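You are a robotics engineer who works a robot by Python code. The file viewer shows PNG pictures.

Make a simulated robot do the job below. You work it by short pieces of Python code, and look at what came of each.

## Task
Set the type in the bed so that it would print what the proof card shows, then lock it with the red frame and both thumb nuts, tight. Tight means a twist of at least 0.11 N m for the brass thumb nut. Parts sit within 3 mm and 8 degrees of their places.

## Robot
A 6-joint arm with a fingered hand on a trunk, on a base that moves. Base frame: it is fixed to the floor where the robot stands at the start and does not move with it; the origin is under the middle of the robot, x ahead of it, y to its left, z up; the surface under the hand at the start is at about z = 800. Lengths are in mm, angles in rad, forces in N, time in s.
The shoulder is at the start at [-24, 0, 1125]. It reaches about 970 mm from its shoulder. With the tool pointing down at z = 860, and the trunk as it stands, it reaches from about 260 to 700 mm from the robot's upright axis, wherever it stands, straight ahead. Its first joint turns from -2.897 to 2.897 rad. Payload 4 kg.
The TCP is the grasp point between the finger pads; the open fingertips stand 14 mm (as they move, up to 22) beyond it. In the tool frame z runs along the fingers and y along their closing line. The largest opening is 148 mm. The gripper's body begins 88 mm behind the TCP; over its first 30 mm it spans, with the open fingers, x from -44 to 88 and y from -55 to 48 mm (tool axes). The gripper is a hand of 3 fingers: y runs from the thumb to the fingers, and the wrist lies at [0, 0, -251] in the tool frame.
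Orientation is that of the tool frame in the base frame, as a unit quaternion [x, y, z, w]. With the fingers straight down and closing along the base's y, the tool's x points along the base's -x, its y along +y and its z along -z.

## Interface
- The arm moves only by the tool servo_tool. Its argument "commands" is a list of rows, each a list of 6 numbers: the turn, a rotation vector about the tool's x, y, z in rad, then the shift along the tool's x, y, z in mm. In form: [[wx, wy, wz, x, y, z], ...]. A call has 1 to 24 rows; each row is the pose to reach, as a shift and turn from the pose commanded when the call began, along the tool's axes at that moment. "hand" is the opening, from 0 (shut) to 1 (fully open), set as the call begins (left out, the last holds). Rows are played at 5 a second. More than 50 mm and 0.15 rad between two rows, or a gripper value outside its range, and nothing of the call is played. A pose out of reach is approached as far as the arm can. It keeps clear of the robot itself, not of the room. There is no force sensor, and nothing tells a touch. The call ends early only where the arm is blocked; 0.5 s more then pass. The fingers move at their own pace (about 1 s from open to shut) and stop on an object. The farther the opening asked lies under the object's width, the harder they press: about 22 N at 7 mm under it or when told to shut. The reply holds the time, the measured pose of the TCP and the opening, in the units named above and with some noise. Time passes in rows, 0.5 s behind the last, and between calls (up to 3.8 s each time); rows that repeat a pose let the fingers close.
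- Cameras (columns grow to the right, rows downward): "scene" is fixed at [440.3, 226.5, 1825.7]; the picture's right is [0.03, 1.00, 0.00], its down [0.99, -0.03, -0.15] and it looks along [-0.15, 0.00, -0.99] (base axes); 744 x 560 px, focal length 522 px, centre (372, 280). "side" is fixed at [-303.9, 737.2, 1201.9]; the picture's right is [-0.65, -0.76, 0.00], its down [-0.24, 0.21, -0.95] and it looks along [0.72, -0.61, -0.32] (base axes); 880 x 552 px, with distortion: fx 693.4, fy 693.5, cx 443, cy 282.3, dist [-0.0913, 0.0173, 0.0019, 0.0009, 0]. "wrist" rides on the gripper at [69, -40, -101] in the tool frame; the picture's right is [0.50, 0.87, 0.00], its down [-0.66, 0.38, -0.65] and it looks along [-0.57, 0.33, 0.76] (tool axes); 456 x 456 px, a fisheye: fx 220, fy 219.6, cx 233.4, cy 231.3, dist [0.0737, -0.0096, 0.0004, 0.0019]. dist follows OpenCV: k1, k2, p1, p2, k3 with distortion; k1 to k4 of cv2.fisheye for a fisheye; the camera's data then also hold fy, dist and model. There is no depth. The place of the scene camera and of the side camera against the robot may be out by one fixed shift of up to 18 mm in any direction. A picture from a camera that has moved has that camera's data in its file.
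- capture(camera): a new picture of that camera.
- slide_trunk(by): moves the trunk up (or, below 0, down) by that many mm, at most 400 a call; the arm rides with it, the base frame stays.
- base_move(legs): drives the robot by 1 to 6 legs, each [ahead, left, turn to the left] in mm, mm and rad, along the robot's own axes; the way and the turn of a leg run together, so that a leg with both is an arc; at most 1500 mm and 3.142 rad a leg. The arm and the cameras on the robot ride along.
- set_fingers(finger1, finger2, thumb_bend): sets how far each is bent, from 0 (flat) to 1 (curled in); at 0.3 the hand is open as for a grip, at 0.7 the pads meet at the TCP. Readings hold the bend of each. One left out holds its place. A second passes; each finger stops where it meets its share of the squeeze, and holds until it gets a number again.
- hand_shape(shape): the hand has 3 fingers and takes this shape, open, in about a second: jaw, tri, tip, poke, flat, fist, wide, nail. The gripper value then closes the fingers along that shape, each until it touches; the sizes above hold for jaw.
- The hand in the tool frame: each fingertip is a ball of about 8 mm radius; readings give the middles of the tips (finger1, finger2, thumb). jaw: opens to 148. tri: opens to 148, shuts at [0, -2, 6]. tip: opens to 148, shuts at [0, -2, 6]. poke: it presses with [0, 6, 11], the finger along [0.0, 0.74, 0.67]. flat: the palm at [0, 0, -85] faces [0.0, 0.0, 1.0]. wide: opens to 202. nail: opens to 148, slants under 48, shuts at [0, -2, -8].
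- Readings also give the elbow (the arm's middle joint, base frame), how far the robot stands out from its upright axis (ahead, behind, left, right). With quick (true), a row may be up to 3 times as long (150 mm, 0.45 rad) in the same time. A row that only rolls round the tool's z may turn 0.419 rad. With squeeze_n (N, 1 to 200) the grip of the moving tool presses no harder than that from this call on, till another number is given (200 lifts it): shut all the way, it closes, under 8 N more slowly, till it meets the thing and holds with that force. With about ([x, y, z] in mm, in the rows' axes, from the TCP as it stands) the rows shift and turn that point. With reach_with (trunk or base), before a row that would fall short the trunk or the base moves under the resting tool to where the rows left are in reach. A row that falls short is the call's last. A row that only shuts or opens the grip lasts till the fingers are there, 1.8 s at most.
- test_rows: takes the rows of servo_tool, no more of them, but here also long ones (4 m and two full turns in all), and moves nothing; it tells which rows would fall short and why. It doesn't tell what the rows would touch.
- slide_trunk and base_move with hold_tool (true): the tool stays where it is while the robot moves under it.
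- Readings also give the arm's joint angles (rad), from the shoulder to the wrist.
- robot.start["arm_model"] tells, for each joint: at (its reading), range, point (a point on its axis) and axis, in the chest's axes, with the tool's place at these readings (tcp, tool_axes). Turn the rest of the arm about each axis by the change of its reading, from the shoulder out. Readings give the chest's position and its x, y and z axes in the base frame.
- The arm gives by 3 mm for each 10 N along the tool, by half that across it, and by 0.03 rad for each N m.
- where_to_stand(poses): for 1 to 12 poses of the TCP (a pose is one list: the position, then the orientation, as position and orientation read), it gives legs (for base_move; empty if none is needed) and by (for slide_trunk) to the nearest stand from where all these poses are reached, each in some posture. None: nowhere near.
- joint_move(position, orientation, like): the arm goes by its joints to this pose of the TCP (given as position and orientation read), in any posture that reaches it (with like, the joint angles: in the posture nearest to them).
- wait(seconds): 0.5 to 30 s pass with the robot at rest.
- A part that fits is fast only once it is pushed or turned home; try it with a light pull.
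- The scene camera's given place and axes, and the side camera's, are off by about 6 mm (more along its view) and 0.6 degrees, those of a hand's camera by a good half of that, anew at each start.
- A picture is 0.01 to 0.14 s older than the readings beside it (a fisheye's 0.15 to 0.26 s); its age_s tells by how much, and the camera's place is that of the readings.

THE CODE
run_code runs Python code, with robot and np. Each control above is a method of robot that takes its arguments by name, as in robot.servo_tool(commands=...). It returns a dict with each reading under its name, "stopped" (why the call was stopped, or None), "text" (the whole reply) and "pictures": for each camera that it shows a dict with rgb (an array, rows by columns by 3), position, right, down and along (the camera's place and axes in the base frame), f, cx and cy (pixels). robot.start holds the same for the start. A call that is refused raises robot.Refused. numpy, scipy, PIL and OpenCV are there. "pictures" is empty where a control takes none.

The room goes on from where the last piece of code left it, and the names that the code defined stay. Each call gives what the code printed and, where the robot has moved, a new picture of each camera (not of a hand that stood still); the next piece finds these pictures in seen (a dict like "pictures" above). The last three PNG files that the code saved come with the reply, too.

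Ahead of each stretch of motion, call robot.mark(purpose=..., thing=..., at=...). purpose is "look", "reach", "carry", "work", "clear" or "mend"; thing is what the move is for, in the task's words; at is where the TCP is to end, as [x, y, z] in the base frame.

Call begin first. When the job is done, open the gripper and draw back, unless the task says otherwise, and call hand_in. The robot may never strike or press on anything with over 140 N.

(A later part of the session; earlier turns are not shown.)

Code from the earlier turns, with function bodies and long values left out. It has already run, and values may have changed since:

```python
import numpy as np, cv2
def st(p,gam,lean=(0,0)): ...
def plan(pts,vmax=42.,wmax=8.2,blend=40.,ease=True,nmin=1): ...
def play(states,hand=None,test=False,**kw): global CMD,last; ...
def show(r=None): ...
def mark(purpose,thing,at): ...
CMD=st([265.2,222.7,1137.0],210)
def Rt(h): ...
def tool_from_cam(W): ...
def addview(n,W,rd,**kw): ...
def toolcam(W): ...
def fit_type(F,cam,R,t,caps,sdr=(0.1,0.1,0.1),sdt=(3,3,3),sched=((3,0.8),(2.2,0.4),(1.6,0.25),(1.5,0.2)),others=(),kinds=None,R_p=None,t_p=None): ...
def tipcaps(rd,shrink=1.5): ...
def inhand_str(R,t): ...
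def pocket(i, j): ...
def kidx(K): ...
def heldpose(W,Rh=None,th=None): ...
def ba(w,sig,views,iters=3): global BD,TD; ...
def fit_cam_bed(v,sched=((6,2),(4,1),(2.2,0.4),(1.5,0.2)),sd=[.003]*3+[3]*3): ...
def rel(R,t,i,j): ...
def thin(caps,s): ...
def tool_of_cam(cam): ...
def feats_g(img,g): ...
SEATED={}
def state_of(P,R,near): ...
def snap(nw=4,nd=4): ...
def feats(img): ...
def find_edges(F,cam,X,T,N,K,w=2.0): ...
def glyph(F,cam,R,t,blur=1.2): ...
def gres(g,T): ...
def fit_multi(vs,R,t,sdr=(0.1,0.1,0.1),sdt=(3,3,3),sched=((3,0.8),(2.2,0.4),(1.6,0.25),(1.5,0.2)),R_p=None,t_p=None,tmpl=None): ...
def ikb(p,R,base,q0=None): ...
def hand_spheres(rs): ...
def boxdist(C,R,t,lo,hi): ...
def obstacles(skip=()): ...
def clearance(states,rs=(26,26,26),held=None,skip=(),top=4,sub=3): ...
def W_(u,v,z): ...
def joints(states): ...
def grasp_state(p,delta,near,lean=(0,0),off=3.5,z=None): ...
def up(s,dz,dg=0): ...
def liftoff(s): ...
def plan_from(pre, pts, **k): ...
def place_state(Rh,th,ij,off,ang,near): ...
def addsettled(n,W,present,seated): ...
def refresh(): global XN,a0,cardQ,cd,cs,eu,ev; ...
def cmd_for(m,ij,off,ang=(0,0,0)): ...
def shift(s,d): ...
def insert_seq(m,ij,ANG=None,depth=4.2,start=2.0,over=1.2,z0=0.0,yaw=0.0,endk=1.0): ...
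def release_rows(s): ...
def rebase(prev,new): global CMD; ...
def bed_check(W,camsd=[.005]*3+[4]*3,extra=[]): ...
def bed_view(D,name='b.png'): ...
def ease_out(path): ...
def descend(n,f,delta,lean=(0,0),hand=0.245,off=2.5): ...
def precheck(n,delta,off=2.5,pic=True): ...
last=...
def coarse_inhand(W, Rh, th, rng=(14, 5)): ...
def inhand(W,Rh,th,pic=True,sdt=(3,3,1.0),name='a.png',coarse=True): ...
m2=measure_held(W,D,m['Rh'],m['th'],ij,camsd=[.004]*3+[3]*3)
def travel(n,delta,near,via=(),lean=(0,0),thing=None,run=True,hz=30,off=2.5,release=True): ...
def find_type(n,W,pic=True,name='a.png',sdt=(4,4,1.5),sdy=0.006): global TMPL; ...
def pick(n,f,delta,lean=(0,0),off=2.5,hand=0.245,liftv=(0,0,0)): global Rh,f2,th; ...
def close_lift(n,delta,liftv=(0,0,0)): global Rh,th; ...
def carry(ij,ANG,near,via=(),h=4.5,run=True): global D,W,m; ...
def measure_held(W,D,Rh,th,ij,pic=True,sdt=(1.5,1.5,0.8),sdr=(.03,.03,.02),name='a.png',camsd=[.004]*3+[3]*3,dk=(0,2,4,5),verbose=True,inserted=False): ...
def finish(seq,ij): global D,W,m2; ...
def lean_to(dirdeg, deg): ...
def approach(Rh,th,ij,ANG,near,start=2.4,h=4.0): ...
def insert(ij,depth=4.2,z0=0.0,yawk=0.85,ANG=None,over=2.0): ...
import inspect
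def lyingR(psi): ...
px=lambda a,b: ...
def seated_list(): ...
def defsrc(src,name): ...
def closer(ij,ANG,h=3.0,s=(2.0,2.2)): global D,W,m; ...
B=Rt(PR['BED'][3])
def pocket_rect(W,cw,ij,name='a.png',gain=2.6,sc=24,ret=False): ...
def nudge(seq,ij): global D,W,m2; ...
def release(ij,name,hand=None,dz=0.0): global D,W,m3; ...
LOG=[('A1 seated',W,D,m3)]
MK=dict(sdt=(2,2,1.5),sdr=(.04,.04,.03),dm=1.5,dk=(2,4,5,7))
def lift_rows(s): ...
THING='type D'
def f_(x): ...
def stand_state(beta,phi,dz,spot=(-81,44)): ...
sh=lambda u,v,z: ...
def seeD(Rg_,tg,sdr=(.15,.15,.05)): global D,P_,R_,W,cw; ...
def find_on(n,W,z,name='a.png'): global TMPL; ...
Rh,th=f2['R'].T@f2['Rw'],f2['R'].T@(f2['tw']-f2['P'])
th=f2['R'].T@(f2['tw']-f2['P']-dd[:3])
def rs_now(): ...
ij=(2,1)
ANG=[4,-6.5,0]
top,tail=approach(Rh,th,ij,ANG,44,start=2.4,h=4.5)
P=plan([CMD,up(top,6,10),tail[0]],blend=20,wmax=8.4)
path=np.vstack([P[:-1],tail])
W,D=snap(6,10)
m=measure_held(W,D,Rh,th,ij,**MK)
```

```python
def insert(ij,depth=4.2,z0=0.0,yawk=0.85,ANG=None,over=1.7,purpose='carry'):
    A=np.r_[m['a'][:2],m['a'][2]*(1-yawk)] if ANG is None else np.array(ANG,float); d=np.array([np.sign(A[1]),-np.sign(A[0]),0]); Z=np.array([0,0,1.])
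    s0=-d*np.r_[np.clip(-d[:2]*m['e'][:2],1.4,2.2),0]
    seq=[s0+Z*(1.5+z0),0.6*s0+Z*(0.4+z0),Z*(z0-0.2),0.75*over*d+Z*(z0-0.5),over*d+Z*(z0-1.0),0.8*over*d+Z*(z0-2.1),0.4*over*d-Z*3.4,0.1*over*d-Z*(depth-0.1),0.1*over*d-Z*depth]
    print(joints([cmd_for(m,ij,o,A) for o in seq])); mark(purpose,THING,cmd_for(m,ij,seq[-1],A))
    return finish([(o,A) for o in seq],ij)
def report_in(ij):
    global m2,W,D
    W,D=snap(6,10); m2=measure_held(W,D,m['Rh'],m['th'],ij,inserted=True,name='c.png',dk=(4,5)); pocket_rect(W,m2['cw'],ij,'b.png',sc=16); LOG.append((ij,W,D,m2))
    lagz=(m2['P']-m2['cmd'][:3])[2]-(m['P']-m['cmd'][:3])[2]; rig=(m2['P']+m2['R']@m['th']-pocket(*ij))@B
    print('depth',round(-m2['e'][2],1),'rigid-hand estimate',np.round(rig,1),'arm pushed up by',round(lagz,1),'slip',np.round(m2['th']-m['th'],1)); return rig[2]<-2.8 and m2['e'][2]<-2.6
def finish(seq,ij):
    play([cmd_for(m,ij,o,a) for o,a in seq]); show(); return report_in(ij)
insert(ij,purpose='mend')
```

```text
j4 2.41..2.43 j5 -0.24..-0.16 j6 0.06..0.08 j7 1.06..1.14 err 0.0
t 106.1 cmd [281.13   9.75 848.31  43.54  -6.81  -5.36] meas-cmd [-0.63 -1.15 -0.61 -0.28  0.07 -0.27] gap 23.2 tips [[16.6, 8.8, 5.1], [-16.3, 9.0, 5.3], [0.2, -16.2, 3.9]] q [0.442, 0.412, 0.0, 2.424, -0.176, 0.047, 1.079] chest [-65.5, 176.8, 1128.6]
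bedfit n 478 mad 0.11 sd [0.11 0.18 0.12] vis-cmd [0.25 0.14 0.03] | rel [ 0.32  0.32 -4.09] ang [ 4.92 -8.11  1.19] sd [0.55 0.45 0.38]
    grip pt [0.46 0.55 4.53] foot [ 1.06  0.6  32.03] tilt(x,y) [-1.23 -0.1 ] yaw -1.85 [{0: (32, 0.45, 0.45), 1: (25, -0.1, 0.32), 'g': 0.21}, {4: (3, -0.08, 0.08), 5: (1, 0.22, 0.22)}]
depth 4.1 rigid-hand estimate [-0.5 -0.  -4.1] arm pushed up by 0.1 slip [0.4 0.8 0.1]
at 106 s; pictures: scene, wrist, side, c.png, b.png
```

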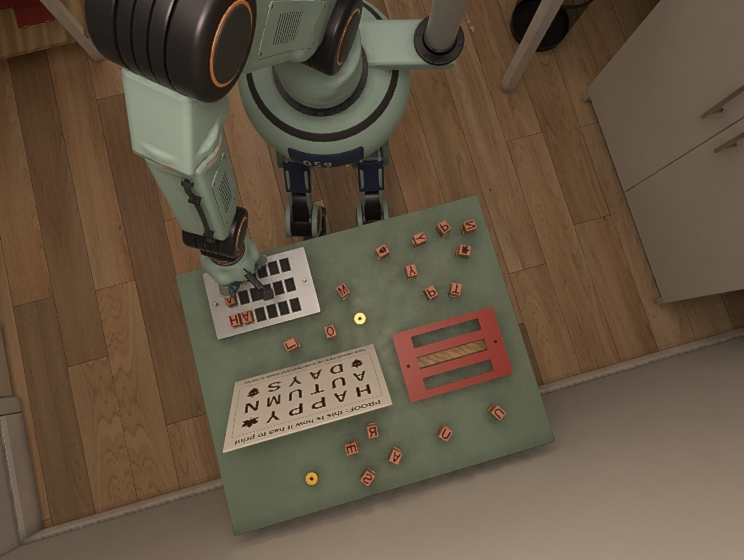

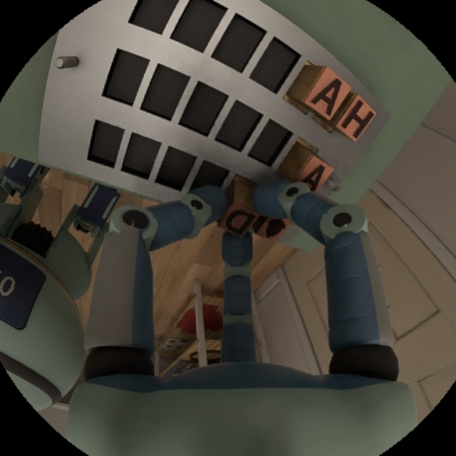

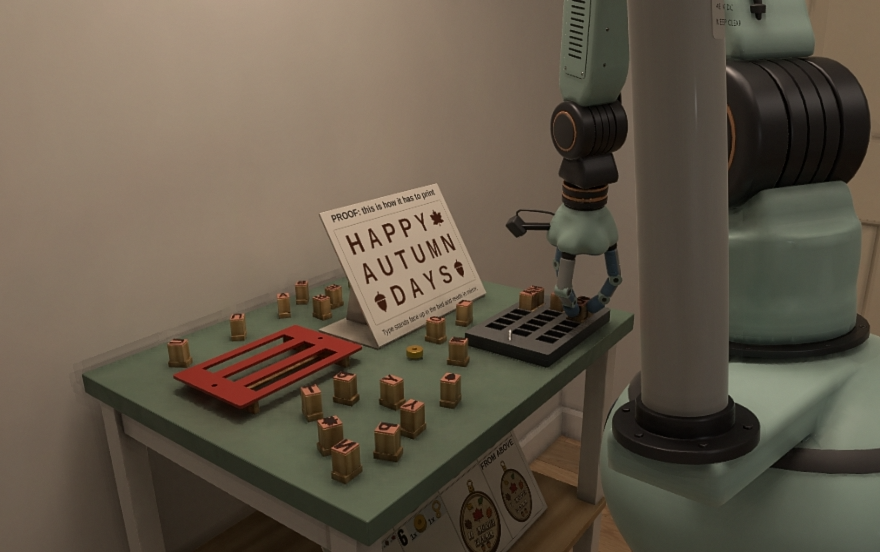

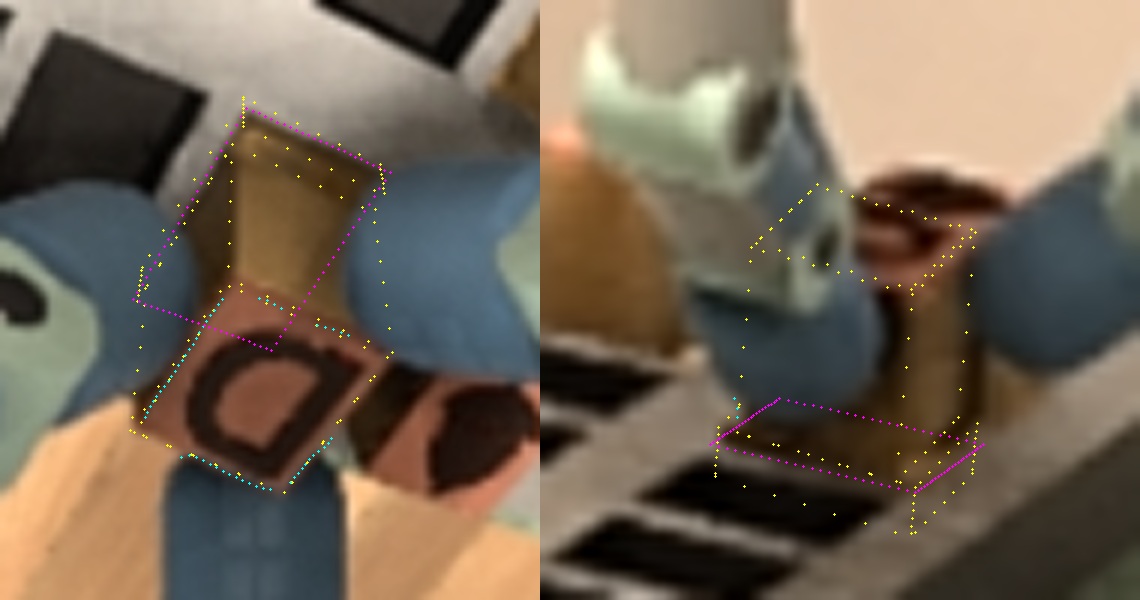

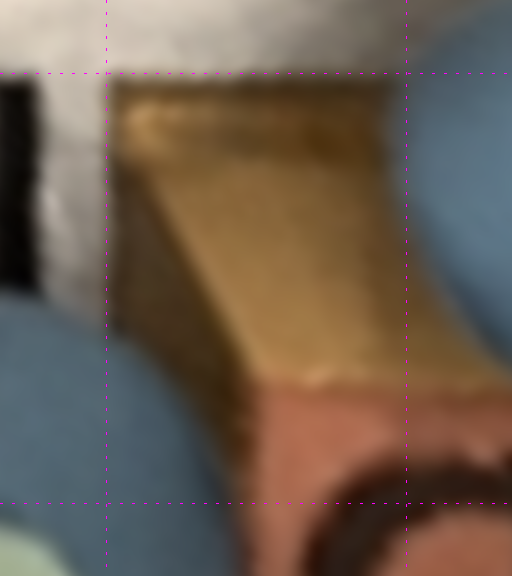

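```python
REL=0.225
def release(ij,name,hand=None,off=(0,0,0)):
    global W,D,m3
    mark('clear',THING,up(CMD,30)); play([CMD+np.r_[B@np.array(off,float),0,0,0]],hand=REL if hand is None else hand); show()
    W,D=snap(5,8); m3=measure_held(W,D,m2['R'].T@B,m2['R'].T@(pocket(*ij)-[0,0,7]-m2['P']),ij,inserted=True,name='c.png',dk=(4,5))
    ok=m3['e'][2]<-6; print('seated' if ok else 'NOT SEATED',m3['e'],'finger gap across',[round(float(np.linalg.norm(np.array(last['fingertips'][a])-last['fingertips'][b])-16),1) for a,b in((0,1),(1,2),(0,2))])
    if ok: SEATED[ij]=name
    return ok
release(ij,'D',off=(0.8,0.3,0))
```

```text
t 107.3 cmd [281.62   9.04 848.31  43.54  -6.81  -5.36] meas-cmd [-1.42 -1.34  0.69 -0.28  0.07 -0.27] gap 33.6 tips [[21.4, 12.1, 5.0], [-20.6, 11.2, 6.3], [-0.3, -24.4, 5.1]] q [0.443, 0.412, 0.0, 2.423, -0.175, 0.049, 1.073] chest [-65.6, 176.8, 1128.6]
bedfit n 485 mad 0.11 sd [0.11 0.16 0.11] vis-cmd [-0.11 -0.36  0.04] | rel [ 0.54 -0.15 -8.81] ang [ 0.77 -0.33  1.87] sd [0.87 0.84 0.81]
    grip pt [1.93 2.61 9.33] foot [ 0.48 -1.04 36.55] tilt(x,y) [3.02 7.61] yaw -2.76 [{0: (38, -0.2, 0.28), 1: (2, -0.25, 0.25), 'g': 0.18}, {}]
seated [ 0.54 -0.15 -8.81] finger gap across [26.0, 25.0, 26.5]
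at 107 s; pictures: scene, wrist, side, c.png
```

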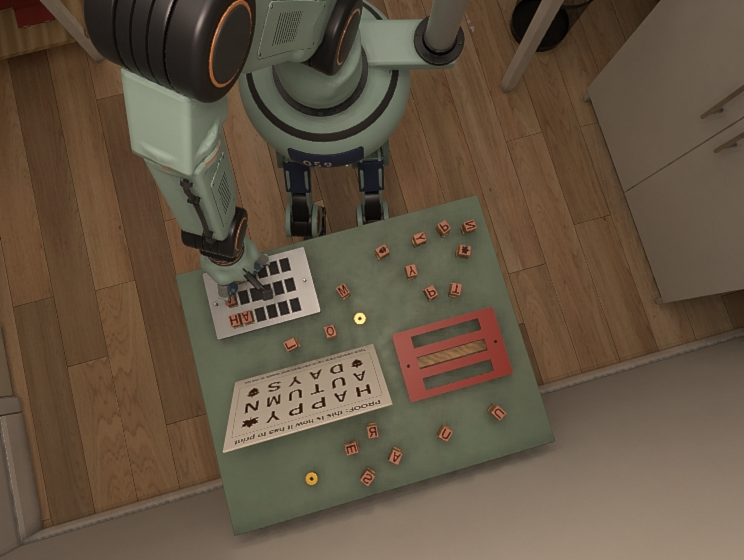

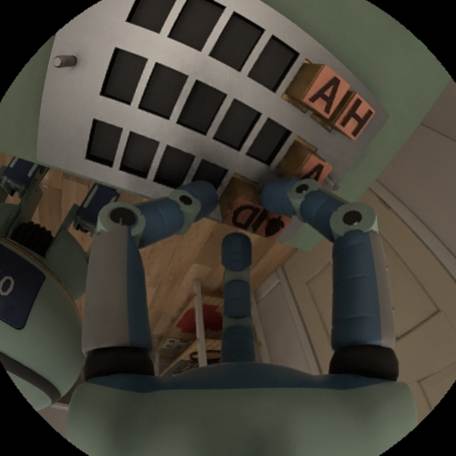

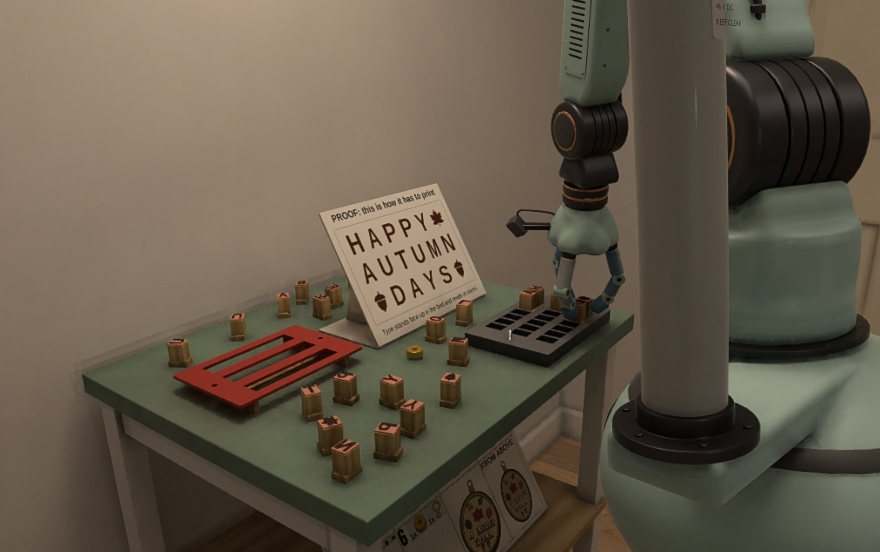

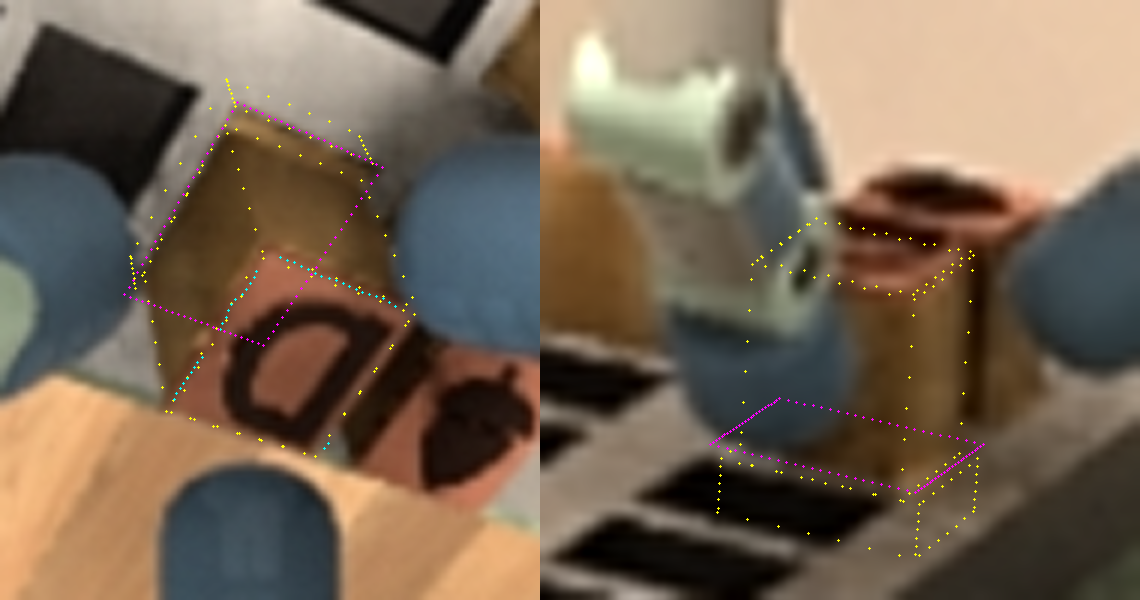

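```python
src='''
def travel(n,delta,near,via=(),lean=(0,0),thing=None,run=True,hz=30,off=2.5):
    gs=grasp_state(PR['t_'+n],delta,near,lean,off=off); hov=up(gs,hz); a=up(CMD,44); a[4:]*=0.2; b=up(hov,22)
    path=ease_out(plan_from(lift_rows(CMD),[a]+list(via)+[b,hov],blend=50,wmax=8.4))
    print(n,'gamma',round(gs[3]),len(path),clearance(path[1:],(24.7,)*3,top=4),joints(path),'| grasp',clearance([hov,gs],(26.5,)*3,skip=[n,'table'],top=3))
    if run:
        mark('reach',THING,gs); play(path); show()
        W,D=snap(5,4); f=find_type(n,W,sdt=(4,4,0.3)); bed_view(D); return f
def descend(n,f,delta,lean=(0,0),hand=0.25,off=2.5):
    z=PR['ZT'][0]; gs=grasp_state(f['p'],delta,CMD[3],lean,z=z,off=off); err=state_of(f['P']-OFF,f['R'],CMD[3])-CMD; err[4:]=0; err[3]*=0.5
    gs=gs-err; k=lambda a,b:gs+(CMD-gs)*[a,a,b,a,a,a]
    rows=[k(0.1,0.68),k(0,0.25),k(0,0.02),gs]
    print('descend clearance',clearance([CMD]+rows,skip=[n],top=3))
    return play(rows,hand=hand)
def precheck(n,delta,off=2.5,pic=True):
    W,_=snap(5,0); f2=find_type(n,W,sdt=(4,4,0.3),pic=pic); Rh,th=f2['R'].T@f2['Rw'],f2['R'].T@(f2['tw']-f2['P'])
    gs=grasp_state(f2['p'],delta,CMD[3],CMD[4:],z=f2['z'],off=off); d=gs-state_of(f2['P']-OFF,f2['R'],CMD[3]); print(inhand_str(Rh,th),'| miss',d[:4]); return f2,Rh,th,d
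def pick(n,f,delta,lean=(0,0),off=2.5,hand=0.25,liftv=(0,0,0)):
    global Rh,th,f2,dmiss
    descend(n,f,delta,lean,hand,off); f2,Rh,th,d=precheck(n,delta,off); dmiss=d
    if np.abs(d[:2]).max()>1.8 or abs(d[2])>2.0 or abs(d[3])>3: print('OFF TARGET, not closing'); return False
    return close_lift(n,delta,liftv)
'''
defsrc(src,'travel2')
defsrc(inspect.getsource(find_type).replace("t0=t0-[0,0,0.7]","t0=t0-[0,0,0.0]"),'find_type')
L=lean_to(194,2); via=[st(W_(-225,440,893),105),st(W_(-235,610,890),125,L)]; THING='type A'
travel('A2',150,125,via=via,lean=L,run=False)
```

```text
A2 gamma 125 21 [('card', (16.1, 11.0, 30)), ('(2, 1)', (16.9, 0.0, 0)), ('(2, 0)', (17.3, 0.0, 0)), ('A2', (18.2, 19.0, 38))] j4 1.05..2.42 j5 -0.15..0.12 j6 0.08..0.99 j7 0.11..1.05 err 0.0 | grasp [('S', (5.7, 1.0, 24)), ('R', (19.9, 1.0, 42)), ('wall', (37.2, 1.0, 11))]
at 107 s; pictures: none, as the robot has not moved
```

```python
f=travel('A2',150,125,via=via,lean=L)
```

```text
A2 gamma 125 21 [('card', (16.1, 11.0, 30)), ('(2, 1)', (16.9, 0.0, 0)), ('(2, 0)', (17.3, 0.0, 0)), ('A2', (18.2, 19.0, 38))] j4 1.05..2.42 j5 -0.15..0.12 j6 0.08..0.99 j7 0.11..1.05 err 0.0 | grasp [('S', (5.7, 1.0, 24)), ('R', (19.9, 1.0, 42)), ('wall', (37.2, 1.0, 11))]
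t 111.7 cmd [623.14 296.75 864.72 124.82   0.48  -1.94] meas-cmd [-0.44 -1.55  1.18 -0.04  0.17 -0.22] gap 33.4 tips [[21.4, 12.1, 5.0], [-20.6, 11.2, 6.3], [-0.3, -23.9, 6.4]] q [-0.178, 0.944, 0.0, 1.063, -0.021, 0.965, 0.103] chest [-65.5, 176.8, 1128.6]
A2 found vs map [ 0.24 -1.41 -0.51] -0.42 {0: (30, -0.25, 0.38), 1: (39, 0.73, 0.73), 2: (51, 0.24, 0.33), 4: (58, 0.28, 0.28), 5: (10, 0.59, 0.59)} | vis tool-cmd [-1.21 -0.05  0.83]
at 112 s; pictures: scene, wrist, side, a.png, b.png
```

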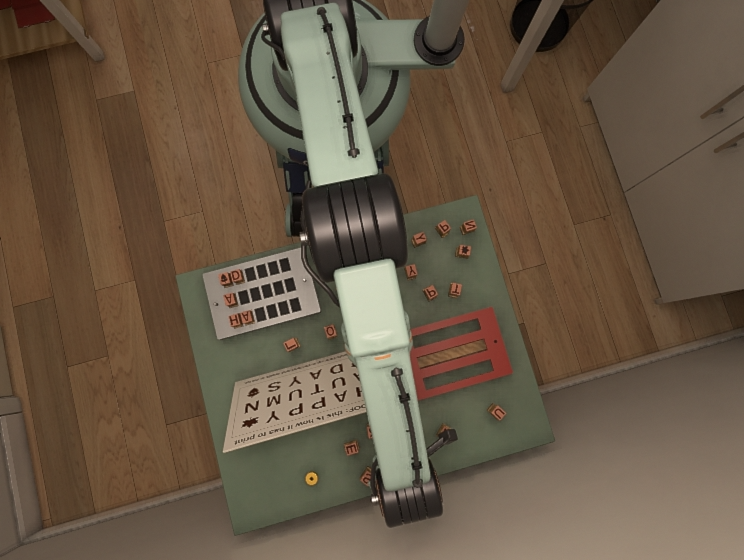

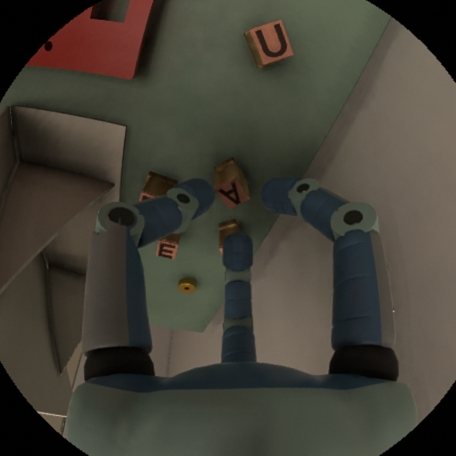

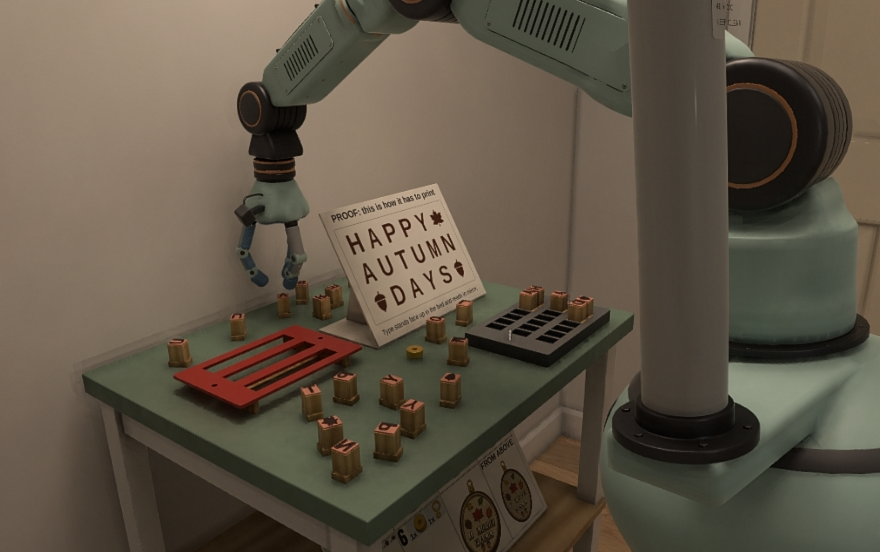

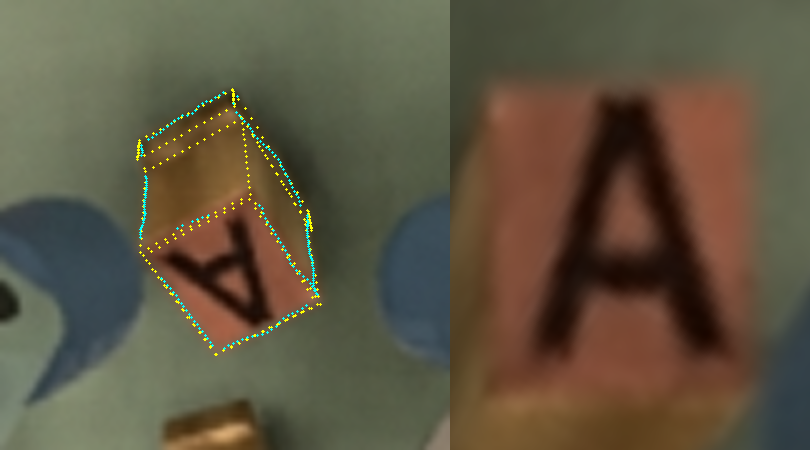

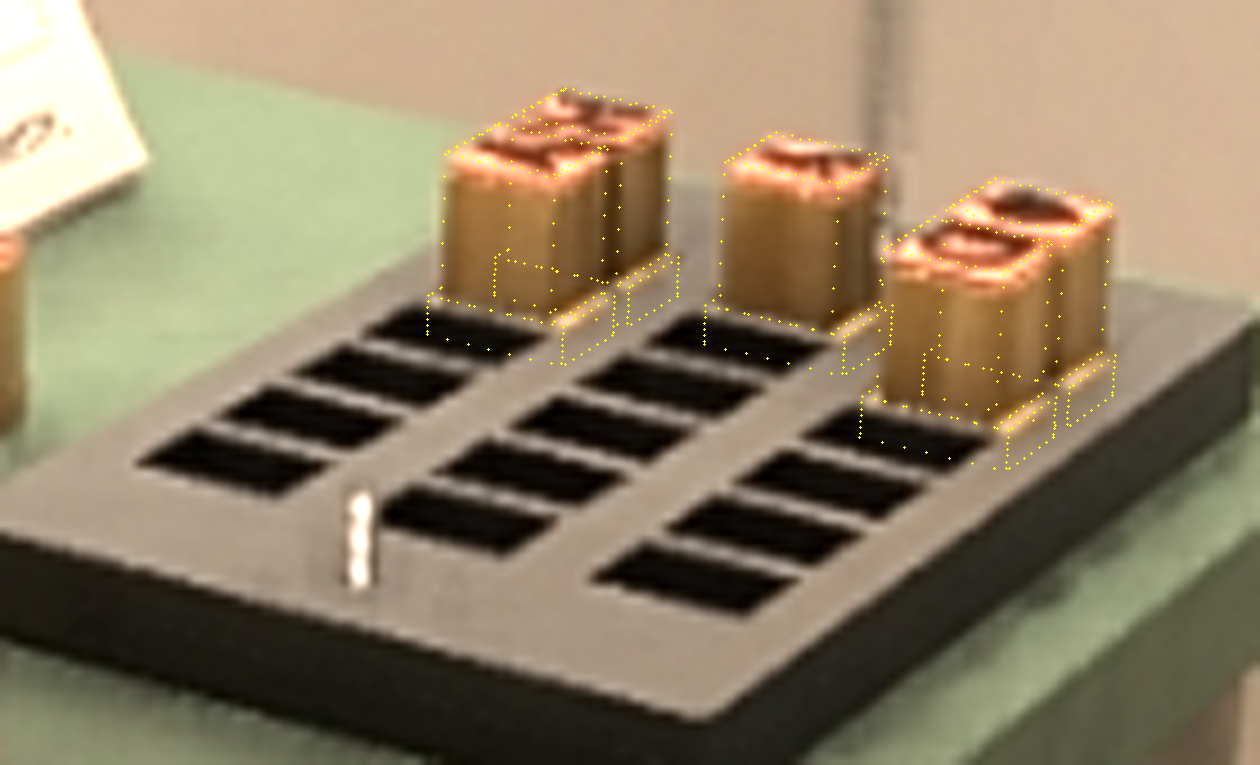

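```python
ok=pick('A2',f,150,lean=L)
if ok:
    ij=(2,2); ANG=[-4.5,-6,0]; via=[st(W_(-215,625,893),128,L),st(W_(-232,550,897),135),st(W_(-205,420,900),148),st(W_(-60,310,900),160)]
    carry(ij,ANG,164,via=via,run=False)
```

```text
descend clearance [('S', (3.9, 4.0, 24)), ('table', (18.5, 4.0, 38)), ('R', (18.7, 4.0, 43))]
A2 found vs map [ 0.51 -0.26 -0.72] -0.16 {0: (43, -0.19, 0.19), 1: (43, 1.11, 1.11), 2: (50, 0.24, 0.24), 4: (33, 0.16, 0.16), 5: (9, 0.57, 0.57)} | vis tool-cmd [ 0.38 -1.31 -0.23]
grip pt [ 0.37 -2.45  6.27] foot [ 0.04 -3.52 33.75] tilt(x,y) [0.68 2.24] yaw 119.64 | miss [-1.33  2.42  0.34  0.38]
OFF TARGET, not closing
at 113 s; pictures: scene, wrist, side, a.png
```

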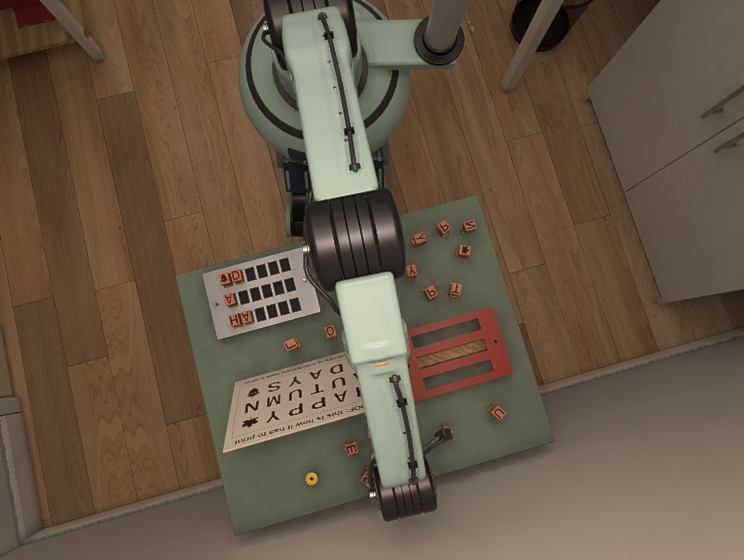

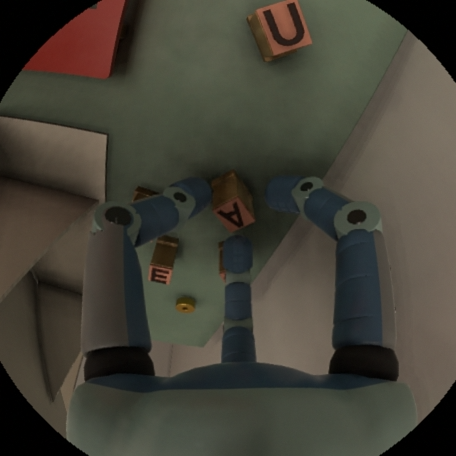

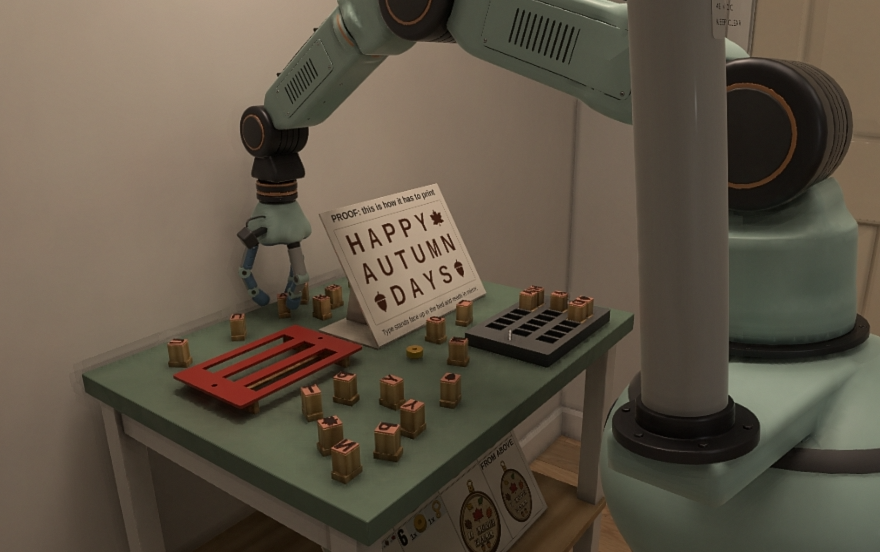

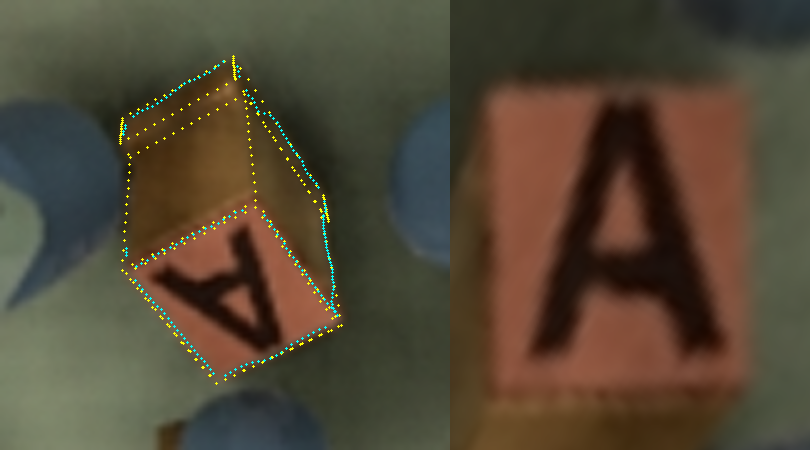

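```python
src='''
def close_lift(n,delta,liftv=(0,0,0),corr=(0,0,0)):
    global Rh,th
    corr=np.array(corr,float); th=th-Rof(CMD).T@corr
    side=1 if delta in(30,150,270) else -1; c=th+Rh@[0,0,GRIP]; o=side*(c@Rh[:,0]); rt=np.clip(16.5-o-1.5,11.5,13.5); hv=2*(rt-8)/148
    lv=np.r_[liftv,0,0,0]; s=CMD+np.r_[corr,0,0,0]
    mark('carry',THING,up(s,40))
    r=play([s,s,up(s,7),up(s,26)+lv*0.4,up(s,38)+lv*0.9,up(s,40)+lv,up(s,40.1)+lv],hand=hv,squeeze_n=7); show(); left.remove(n); print('offset',round(o,1),'hand',round(hv,3))
    W,_=snap(5,0); Rh,th=inhand(W,Rh,th-[0,0,2.0],name='b.png',sdt=(3,3,0.7)); return True
def pick(n,f,delta,lean=(0,0),off=2.5,hand=0.25,liftv=(0,0,0)):
    global Rh,th,f2,dmiss
    descend(n,f,delta,lean,hand,off); f2,Rh,th,d=precheck(n,delta,off); dmiss=d
    if np.abs(d[:2]).max()>3 or abs(d[2])>2.5 or abs(d[3])>3: print('OFF TARGET, not closing'); return False
    return close_lift(n,delta,liftv,corr=0.6*d[:3])
'''
defsrc(src,'pick3')
ok=close_lift('A2',150,corr=0.6*dmiss[:3])
ij=(2,2); ANG=[-4.5,-6,0]; via=[st(W_(-215,625,893),128,L),st(W_(-232,550,897),135),st(W_(-205,420,900),148),st(W_(-60,310,900),160)]
carry(ij,ANG,164,via=via,run=False)
```

```text
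t 114.3 cmd [623.81 296.83 874.19 124.42   0.48  -1.94] meas-cmd [-1.61 -1.23  2.61 -0.13  0.33 -0.22] gap 21.3 tips [[13.2, 7.9, 4.6], [-16.0, 10.4, 6.2], [-0.6, -18.1, 5.5]] q [-0.178, 0.93, 0.0, 1.059, -0.021, 0.981, 0.112] chest [-65.6, 176.8, 1128.6]
offset 1.7 hand 0.072
coarse 0.93 (0, 0, array([-2. ,  1.5,  0. ]))
in hand grip pt [0.04 0.37 4.5 ] foot [ 0.67 -0.54 31.98] tilt(x,y) [-1.32  1.9 ] yaw 117.67 {0: (29, -0.29, 0.29), 1: (43, 0.81, 0.81), 2: (45, -0.02, 0.1), 'g': 0.21} [0.24, 0.24, 0.24]
19 [('(2, 1)', (-0.0, 18.0, 19)), ('(1, 0)', (17.1, 18.0, 23)), ('(2, 0)', (19.3, 17.0, 20)), ('card', (20.5, 4.7, 30))] j4 1.13..2.42 j5 -0.30..0.02 j6 0.23..0.96 j7 -0.91..0.18 err 0.0
at 114 s; pictures: scene, wrist, side, b.png
```

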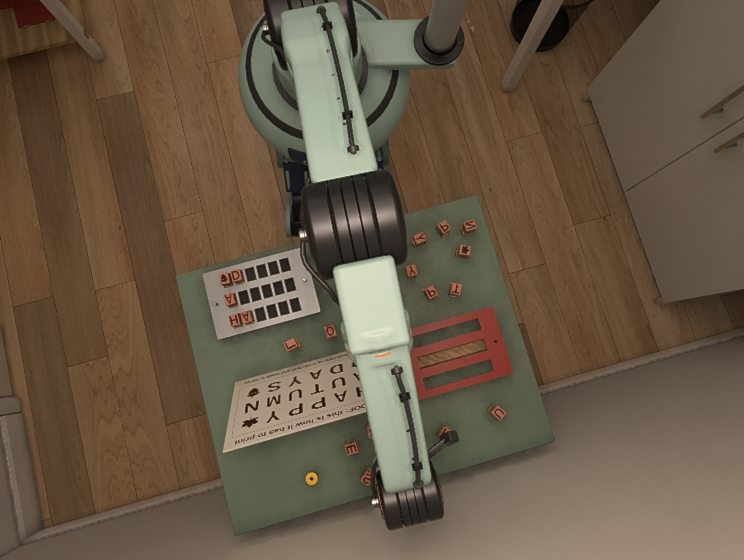

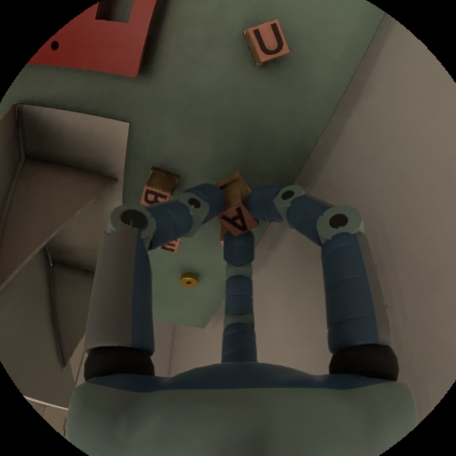

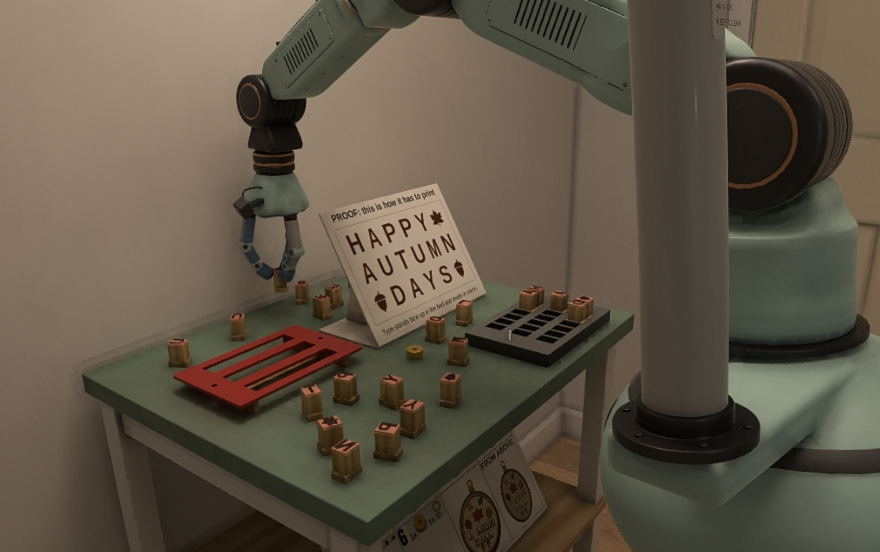

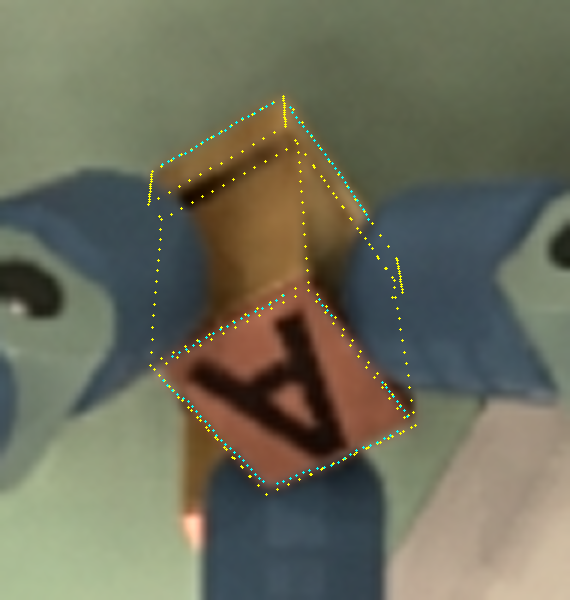

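```python
src='''
def approach(Rh,th,ij,ANG,near,start=2.4,h=4.0):
    ANG=np.array(ANG,float); d=np.array([np.sign(ANG[1]),-np.sign(ANG[0]),0]); Z=np.array([0,0,1.])
    nb=(ij[0],ij[1]+int(d[0])) in SEATED
    def P(s,z):
        o=-d*s
        if nb: o[0]=-d[0]*(1.2+(s-start)*0.25)
        return place_state(Rh,th,ij,o+Z*z,ANG,near)
    return P(start+3.5,38),[P(start+3.0,h+11),P(start+1.2,h+3),P(start+0.1,h+0.2),P(start,h)]
def carry(ij,ANG,near,via=(),h=4.8,run=True):
    global m,W,D
    top,tail=approach(Rh,th,ij,ANG,near,start=2.4,h=h); a=CMD.copy(); a[2]=max(a[2],893)
    pts=[CMD]+([a] if not len(via) else [])+list(via)+[up(top,2),tail[0]]
    P=plan(pts,blend=35,wmax=8.4); path=np.vstack([P[:-1],tail]) if np.linalg.norm((P[-2]-tail[0])[:3])<30 else np.vstack([P,tail[1:]])
    fin=place_state(Rh,th,ij,[0,0,-4],ANG,near); cl=clearance(path,rs_now(),held=(Rh,th),skip=['bed'],top=4)
    print(len(path),cl,joints(path),'| inserted',clearance([fin],rs_now(),skip=['bed'],top=3),'open',clearance([fin],(24.7,)*3,skip=['bed'],top=2))
    if run:
        mark('carry',THING,up(tail[-1],-9)); play(path); show()
        W,D=snap(6,10); m=measure_held(W,D,Rh,th,ij,**MK); LOG.append((ij,W,D,m))
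'''
defsrc(src,'carry2')
carry(ij,ANG,164,via=via)
```

```text
19 [('(2, 1)', (0.6, 17.0, 19)), ('(1, 0)', (17.6, 18.0, 23)), ('(2, 0)', (19.8, 17.0, 20)), ('card', (20.2, 4.7, 30))] j4 1.13..2.42 j5 -0.30..0.02 j6 0.23..0.96 j7 -0.90..0.18 err 0.0 | inserted [('(2, 1)', (0.6, 0.0, 38)), ('(1, 0)', (13.8, 0.0, 24)), ('(2, 0)', (20.1, 0.0, 21))] open [('(2, 1)', (2.6, 0.0, 38)), ('(1, 0)', (12.9, 0.0, 24))]
t 118.3 cmd [278.92  29.73 857.5  161.87  -6.64   0.6 ] meas-cmd [-1.82 -2.33  0.7   0.13  0.14  0.03] gap 19.7 tips [[12.6, 6.6, 5.1], [-16.4, 9.1, 5.9], [-0.6, -18.1, 5.5]] q [0.361, 0.389, 0.0, 2.379, -0.281, 0.227, -0.819] chest [-65.6, 176.8, 1128.6]
bedfit n 349 mad 0.08 sd [0.17 0.2  0.12] vis-cmd [-0.57 -1.73  1.8 ] | rel [ 4.42 -1.29  4.34] ang [-2.7  -5.84 -1.65] sd [0.11 0.11 0.08]
    grip pt [-1.94  0.84  6.83] foot [-1.55  0.64 34.33] tilt(x,y) [-0.79  0.42] yaw 119.47 [{0: (21, -0.83, 0.83), 1: (19, 0.62, 0.62), 2: (1, -0.07, 0.07), 6: (5, 0.01, 0.07), 7: (34, -0.01, 0.05), 'g': 0.27}, {4: (2, 0.1, 0.1), 5: (3, 0.06, 0.06), 7: (18, 0.02, 0.1)}]
at 118 s; pictures: scene, wrist, side, a.png
```

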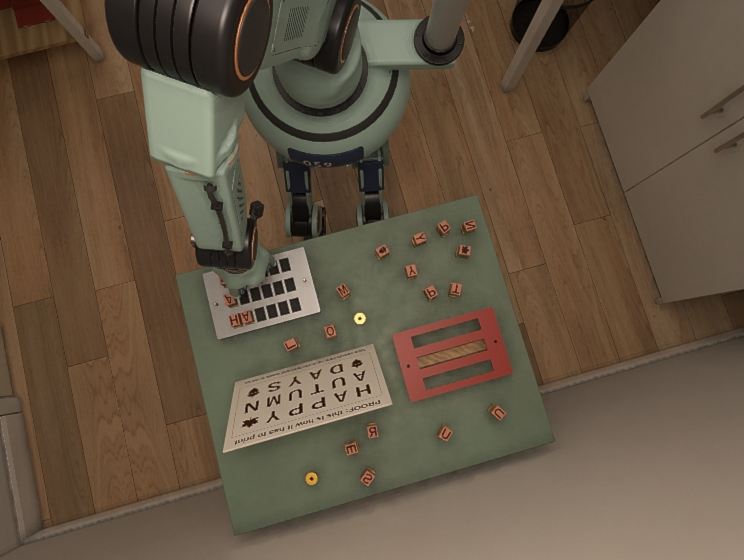

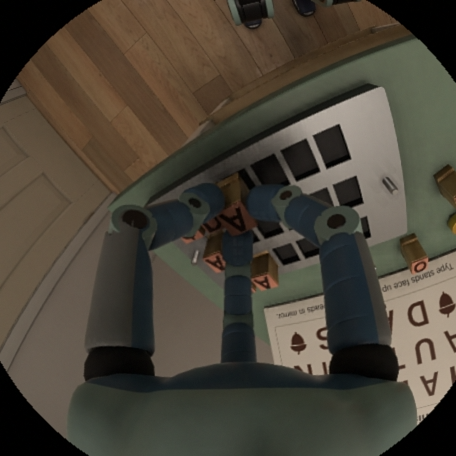

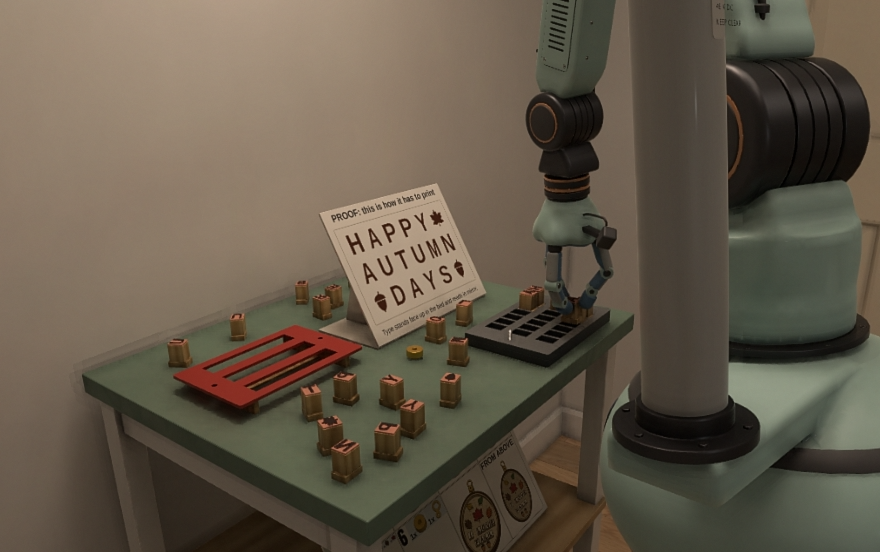

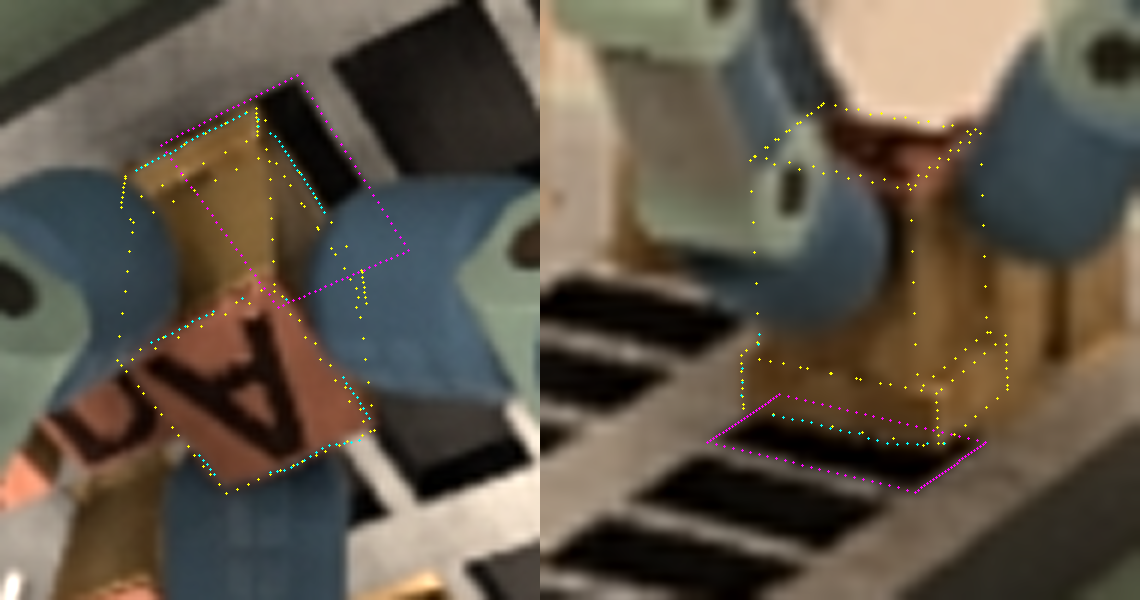

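```python
def closer(ij,ANG,h=3.2,s=(2.0,2.2)):
    global m,W,D
    A=np.array(ANG,float); d=np.array([np.sign(A[1]),-np.sign(A[0]),0]); o=-d*np.r_[s,0]+[0,0,h]
    c=cmd_for(m,ij,o,A); play([c+(CMD-c)*0.1,c]); show(); W,D=snap(6,10); m=measure_held(W,D,m['Rh'],m['th'],ij,**MK); LOG.append((ij,W,D,m))
closer(ij,[-4.3,-6,-0.3])
```

```text
t 119.0 cmd [278.19  32.13 856.31 163.24  -7.17   2.03] meas-cmd [-0.29 -1.53  1.29  0.01  0.19 -0.27] gap 19.7 tips [[12.6, 6.6, 5.1], [-16.4, 9.1, 5.9], [-0.6, -18.1, 5.5]] q [0.342, 0.398, 0.0, 2.37, -0.332, 0.25, -0.775] chest [-65.7, 176.7, 1128.6]
bedfit n 340 mad 0.07 sd [0.16 0.19 0.1 ] vis-cmd [ 0.61 -0.49 -0.21] | rel [ 0.43 -1.28  3.64] ang [-2.35 -6.98 -0.13] sd [0.1  0.1  0.08]
    grip pt [-0.43 -0.12  4.33] foot [-0.71  0.08 31.83] tilt(x,y) [ 0.58 -0.42] yaw 119.10 [{0: (27, -0.31, 0.31), 1: (27, 1.33, 1.33), 6: (5, 0.09, 0.19), 7: (36, 0.01, 0.11), 'g': 0.18}, {4: (3, -0.09, 0.09), 5: (3, 0.12, 0.12), 7: (23, -0.03, 0.08)}]
at 119 s; pictures: scene, wrist, side, a.png
```

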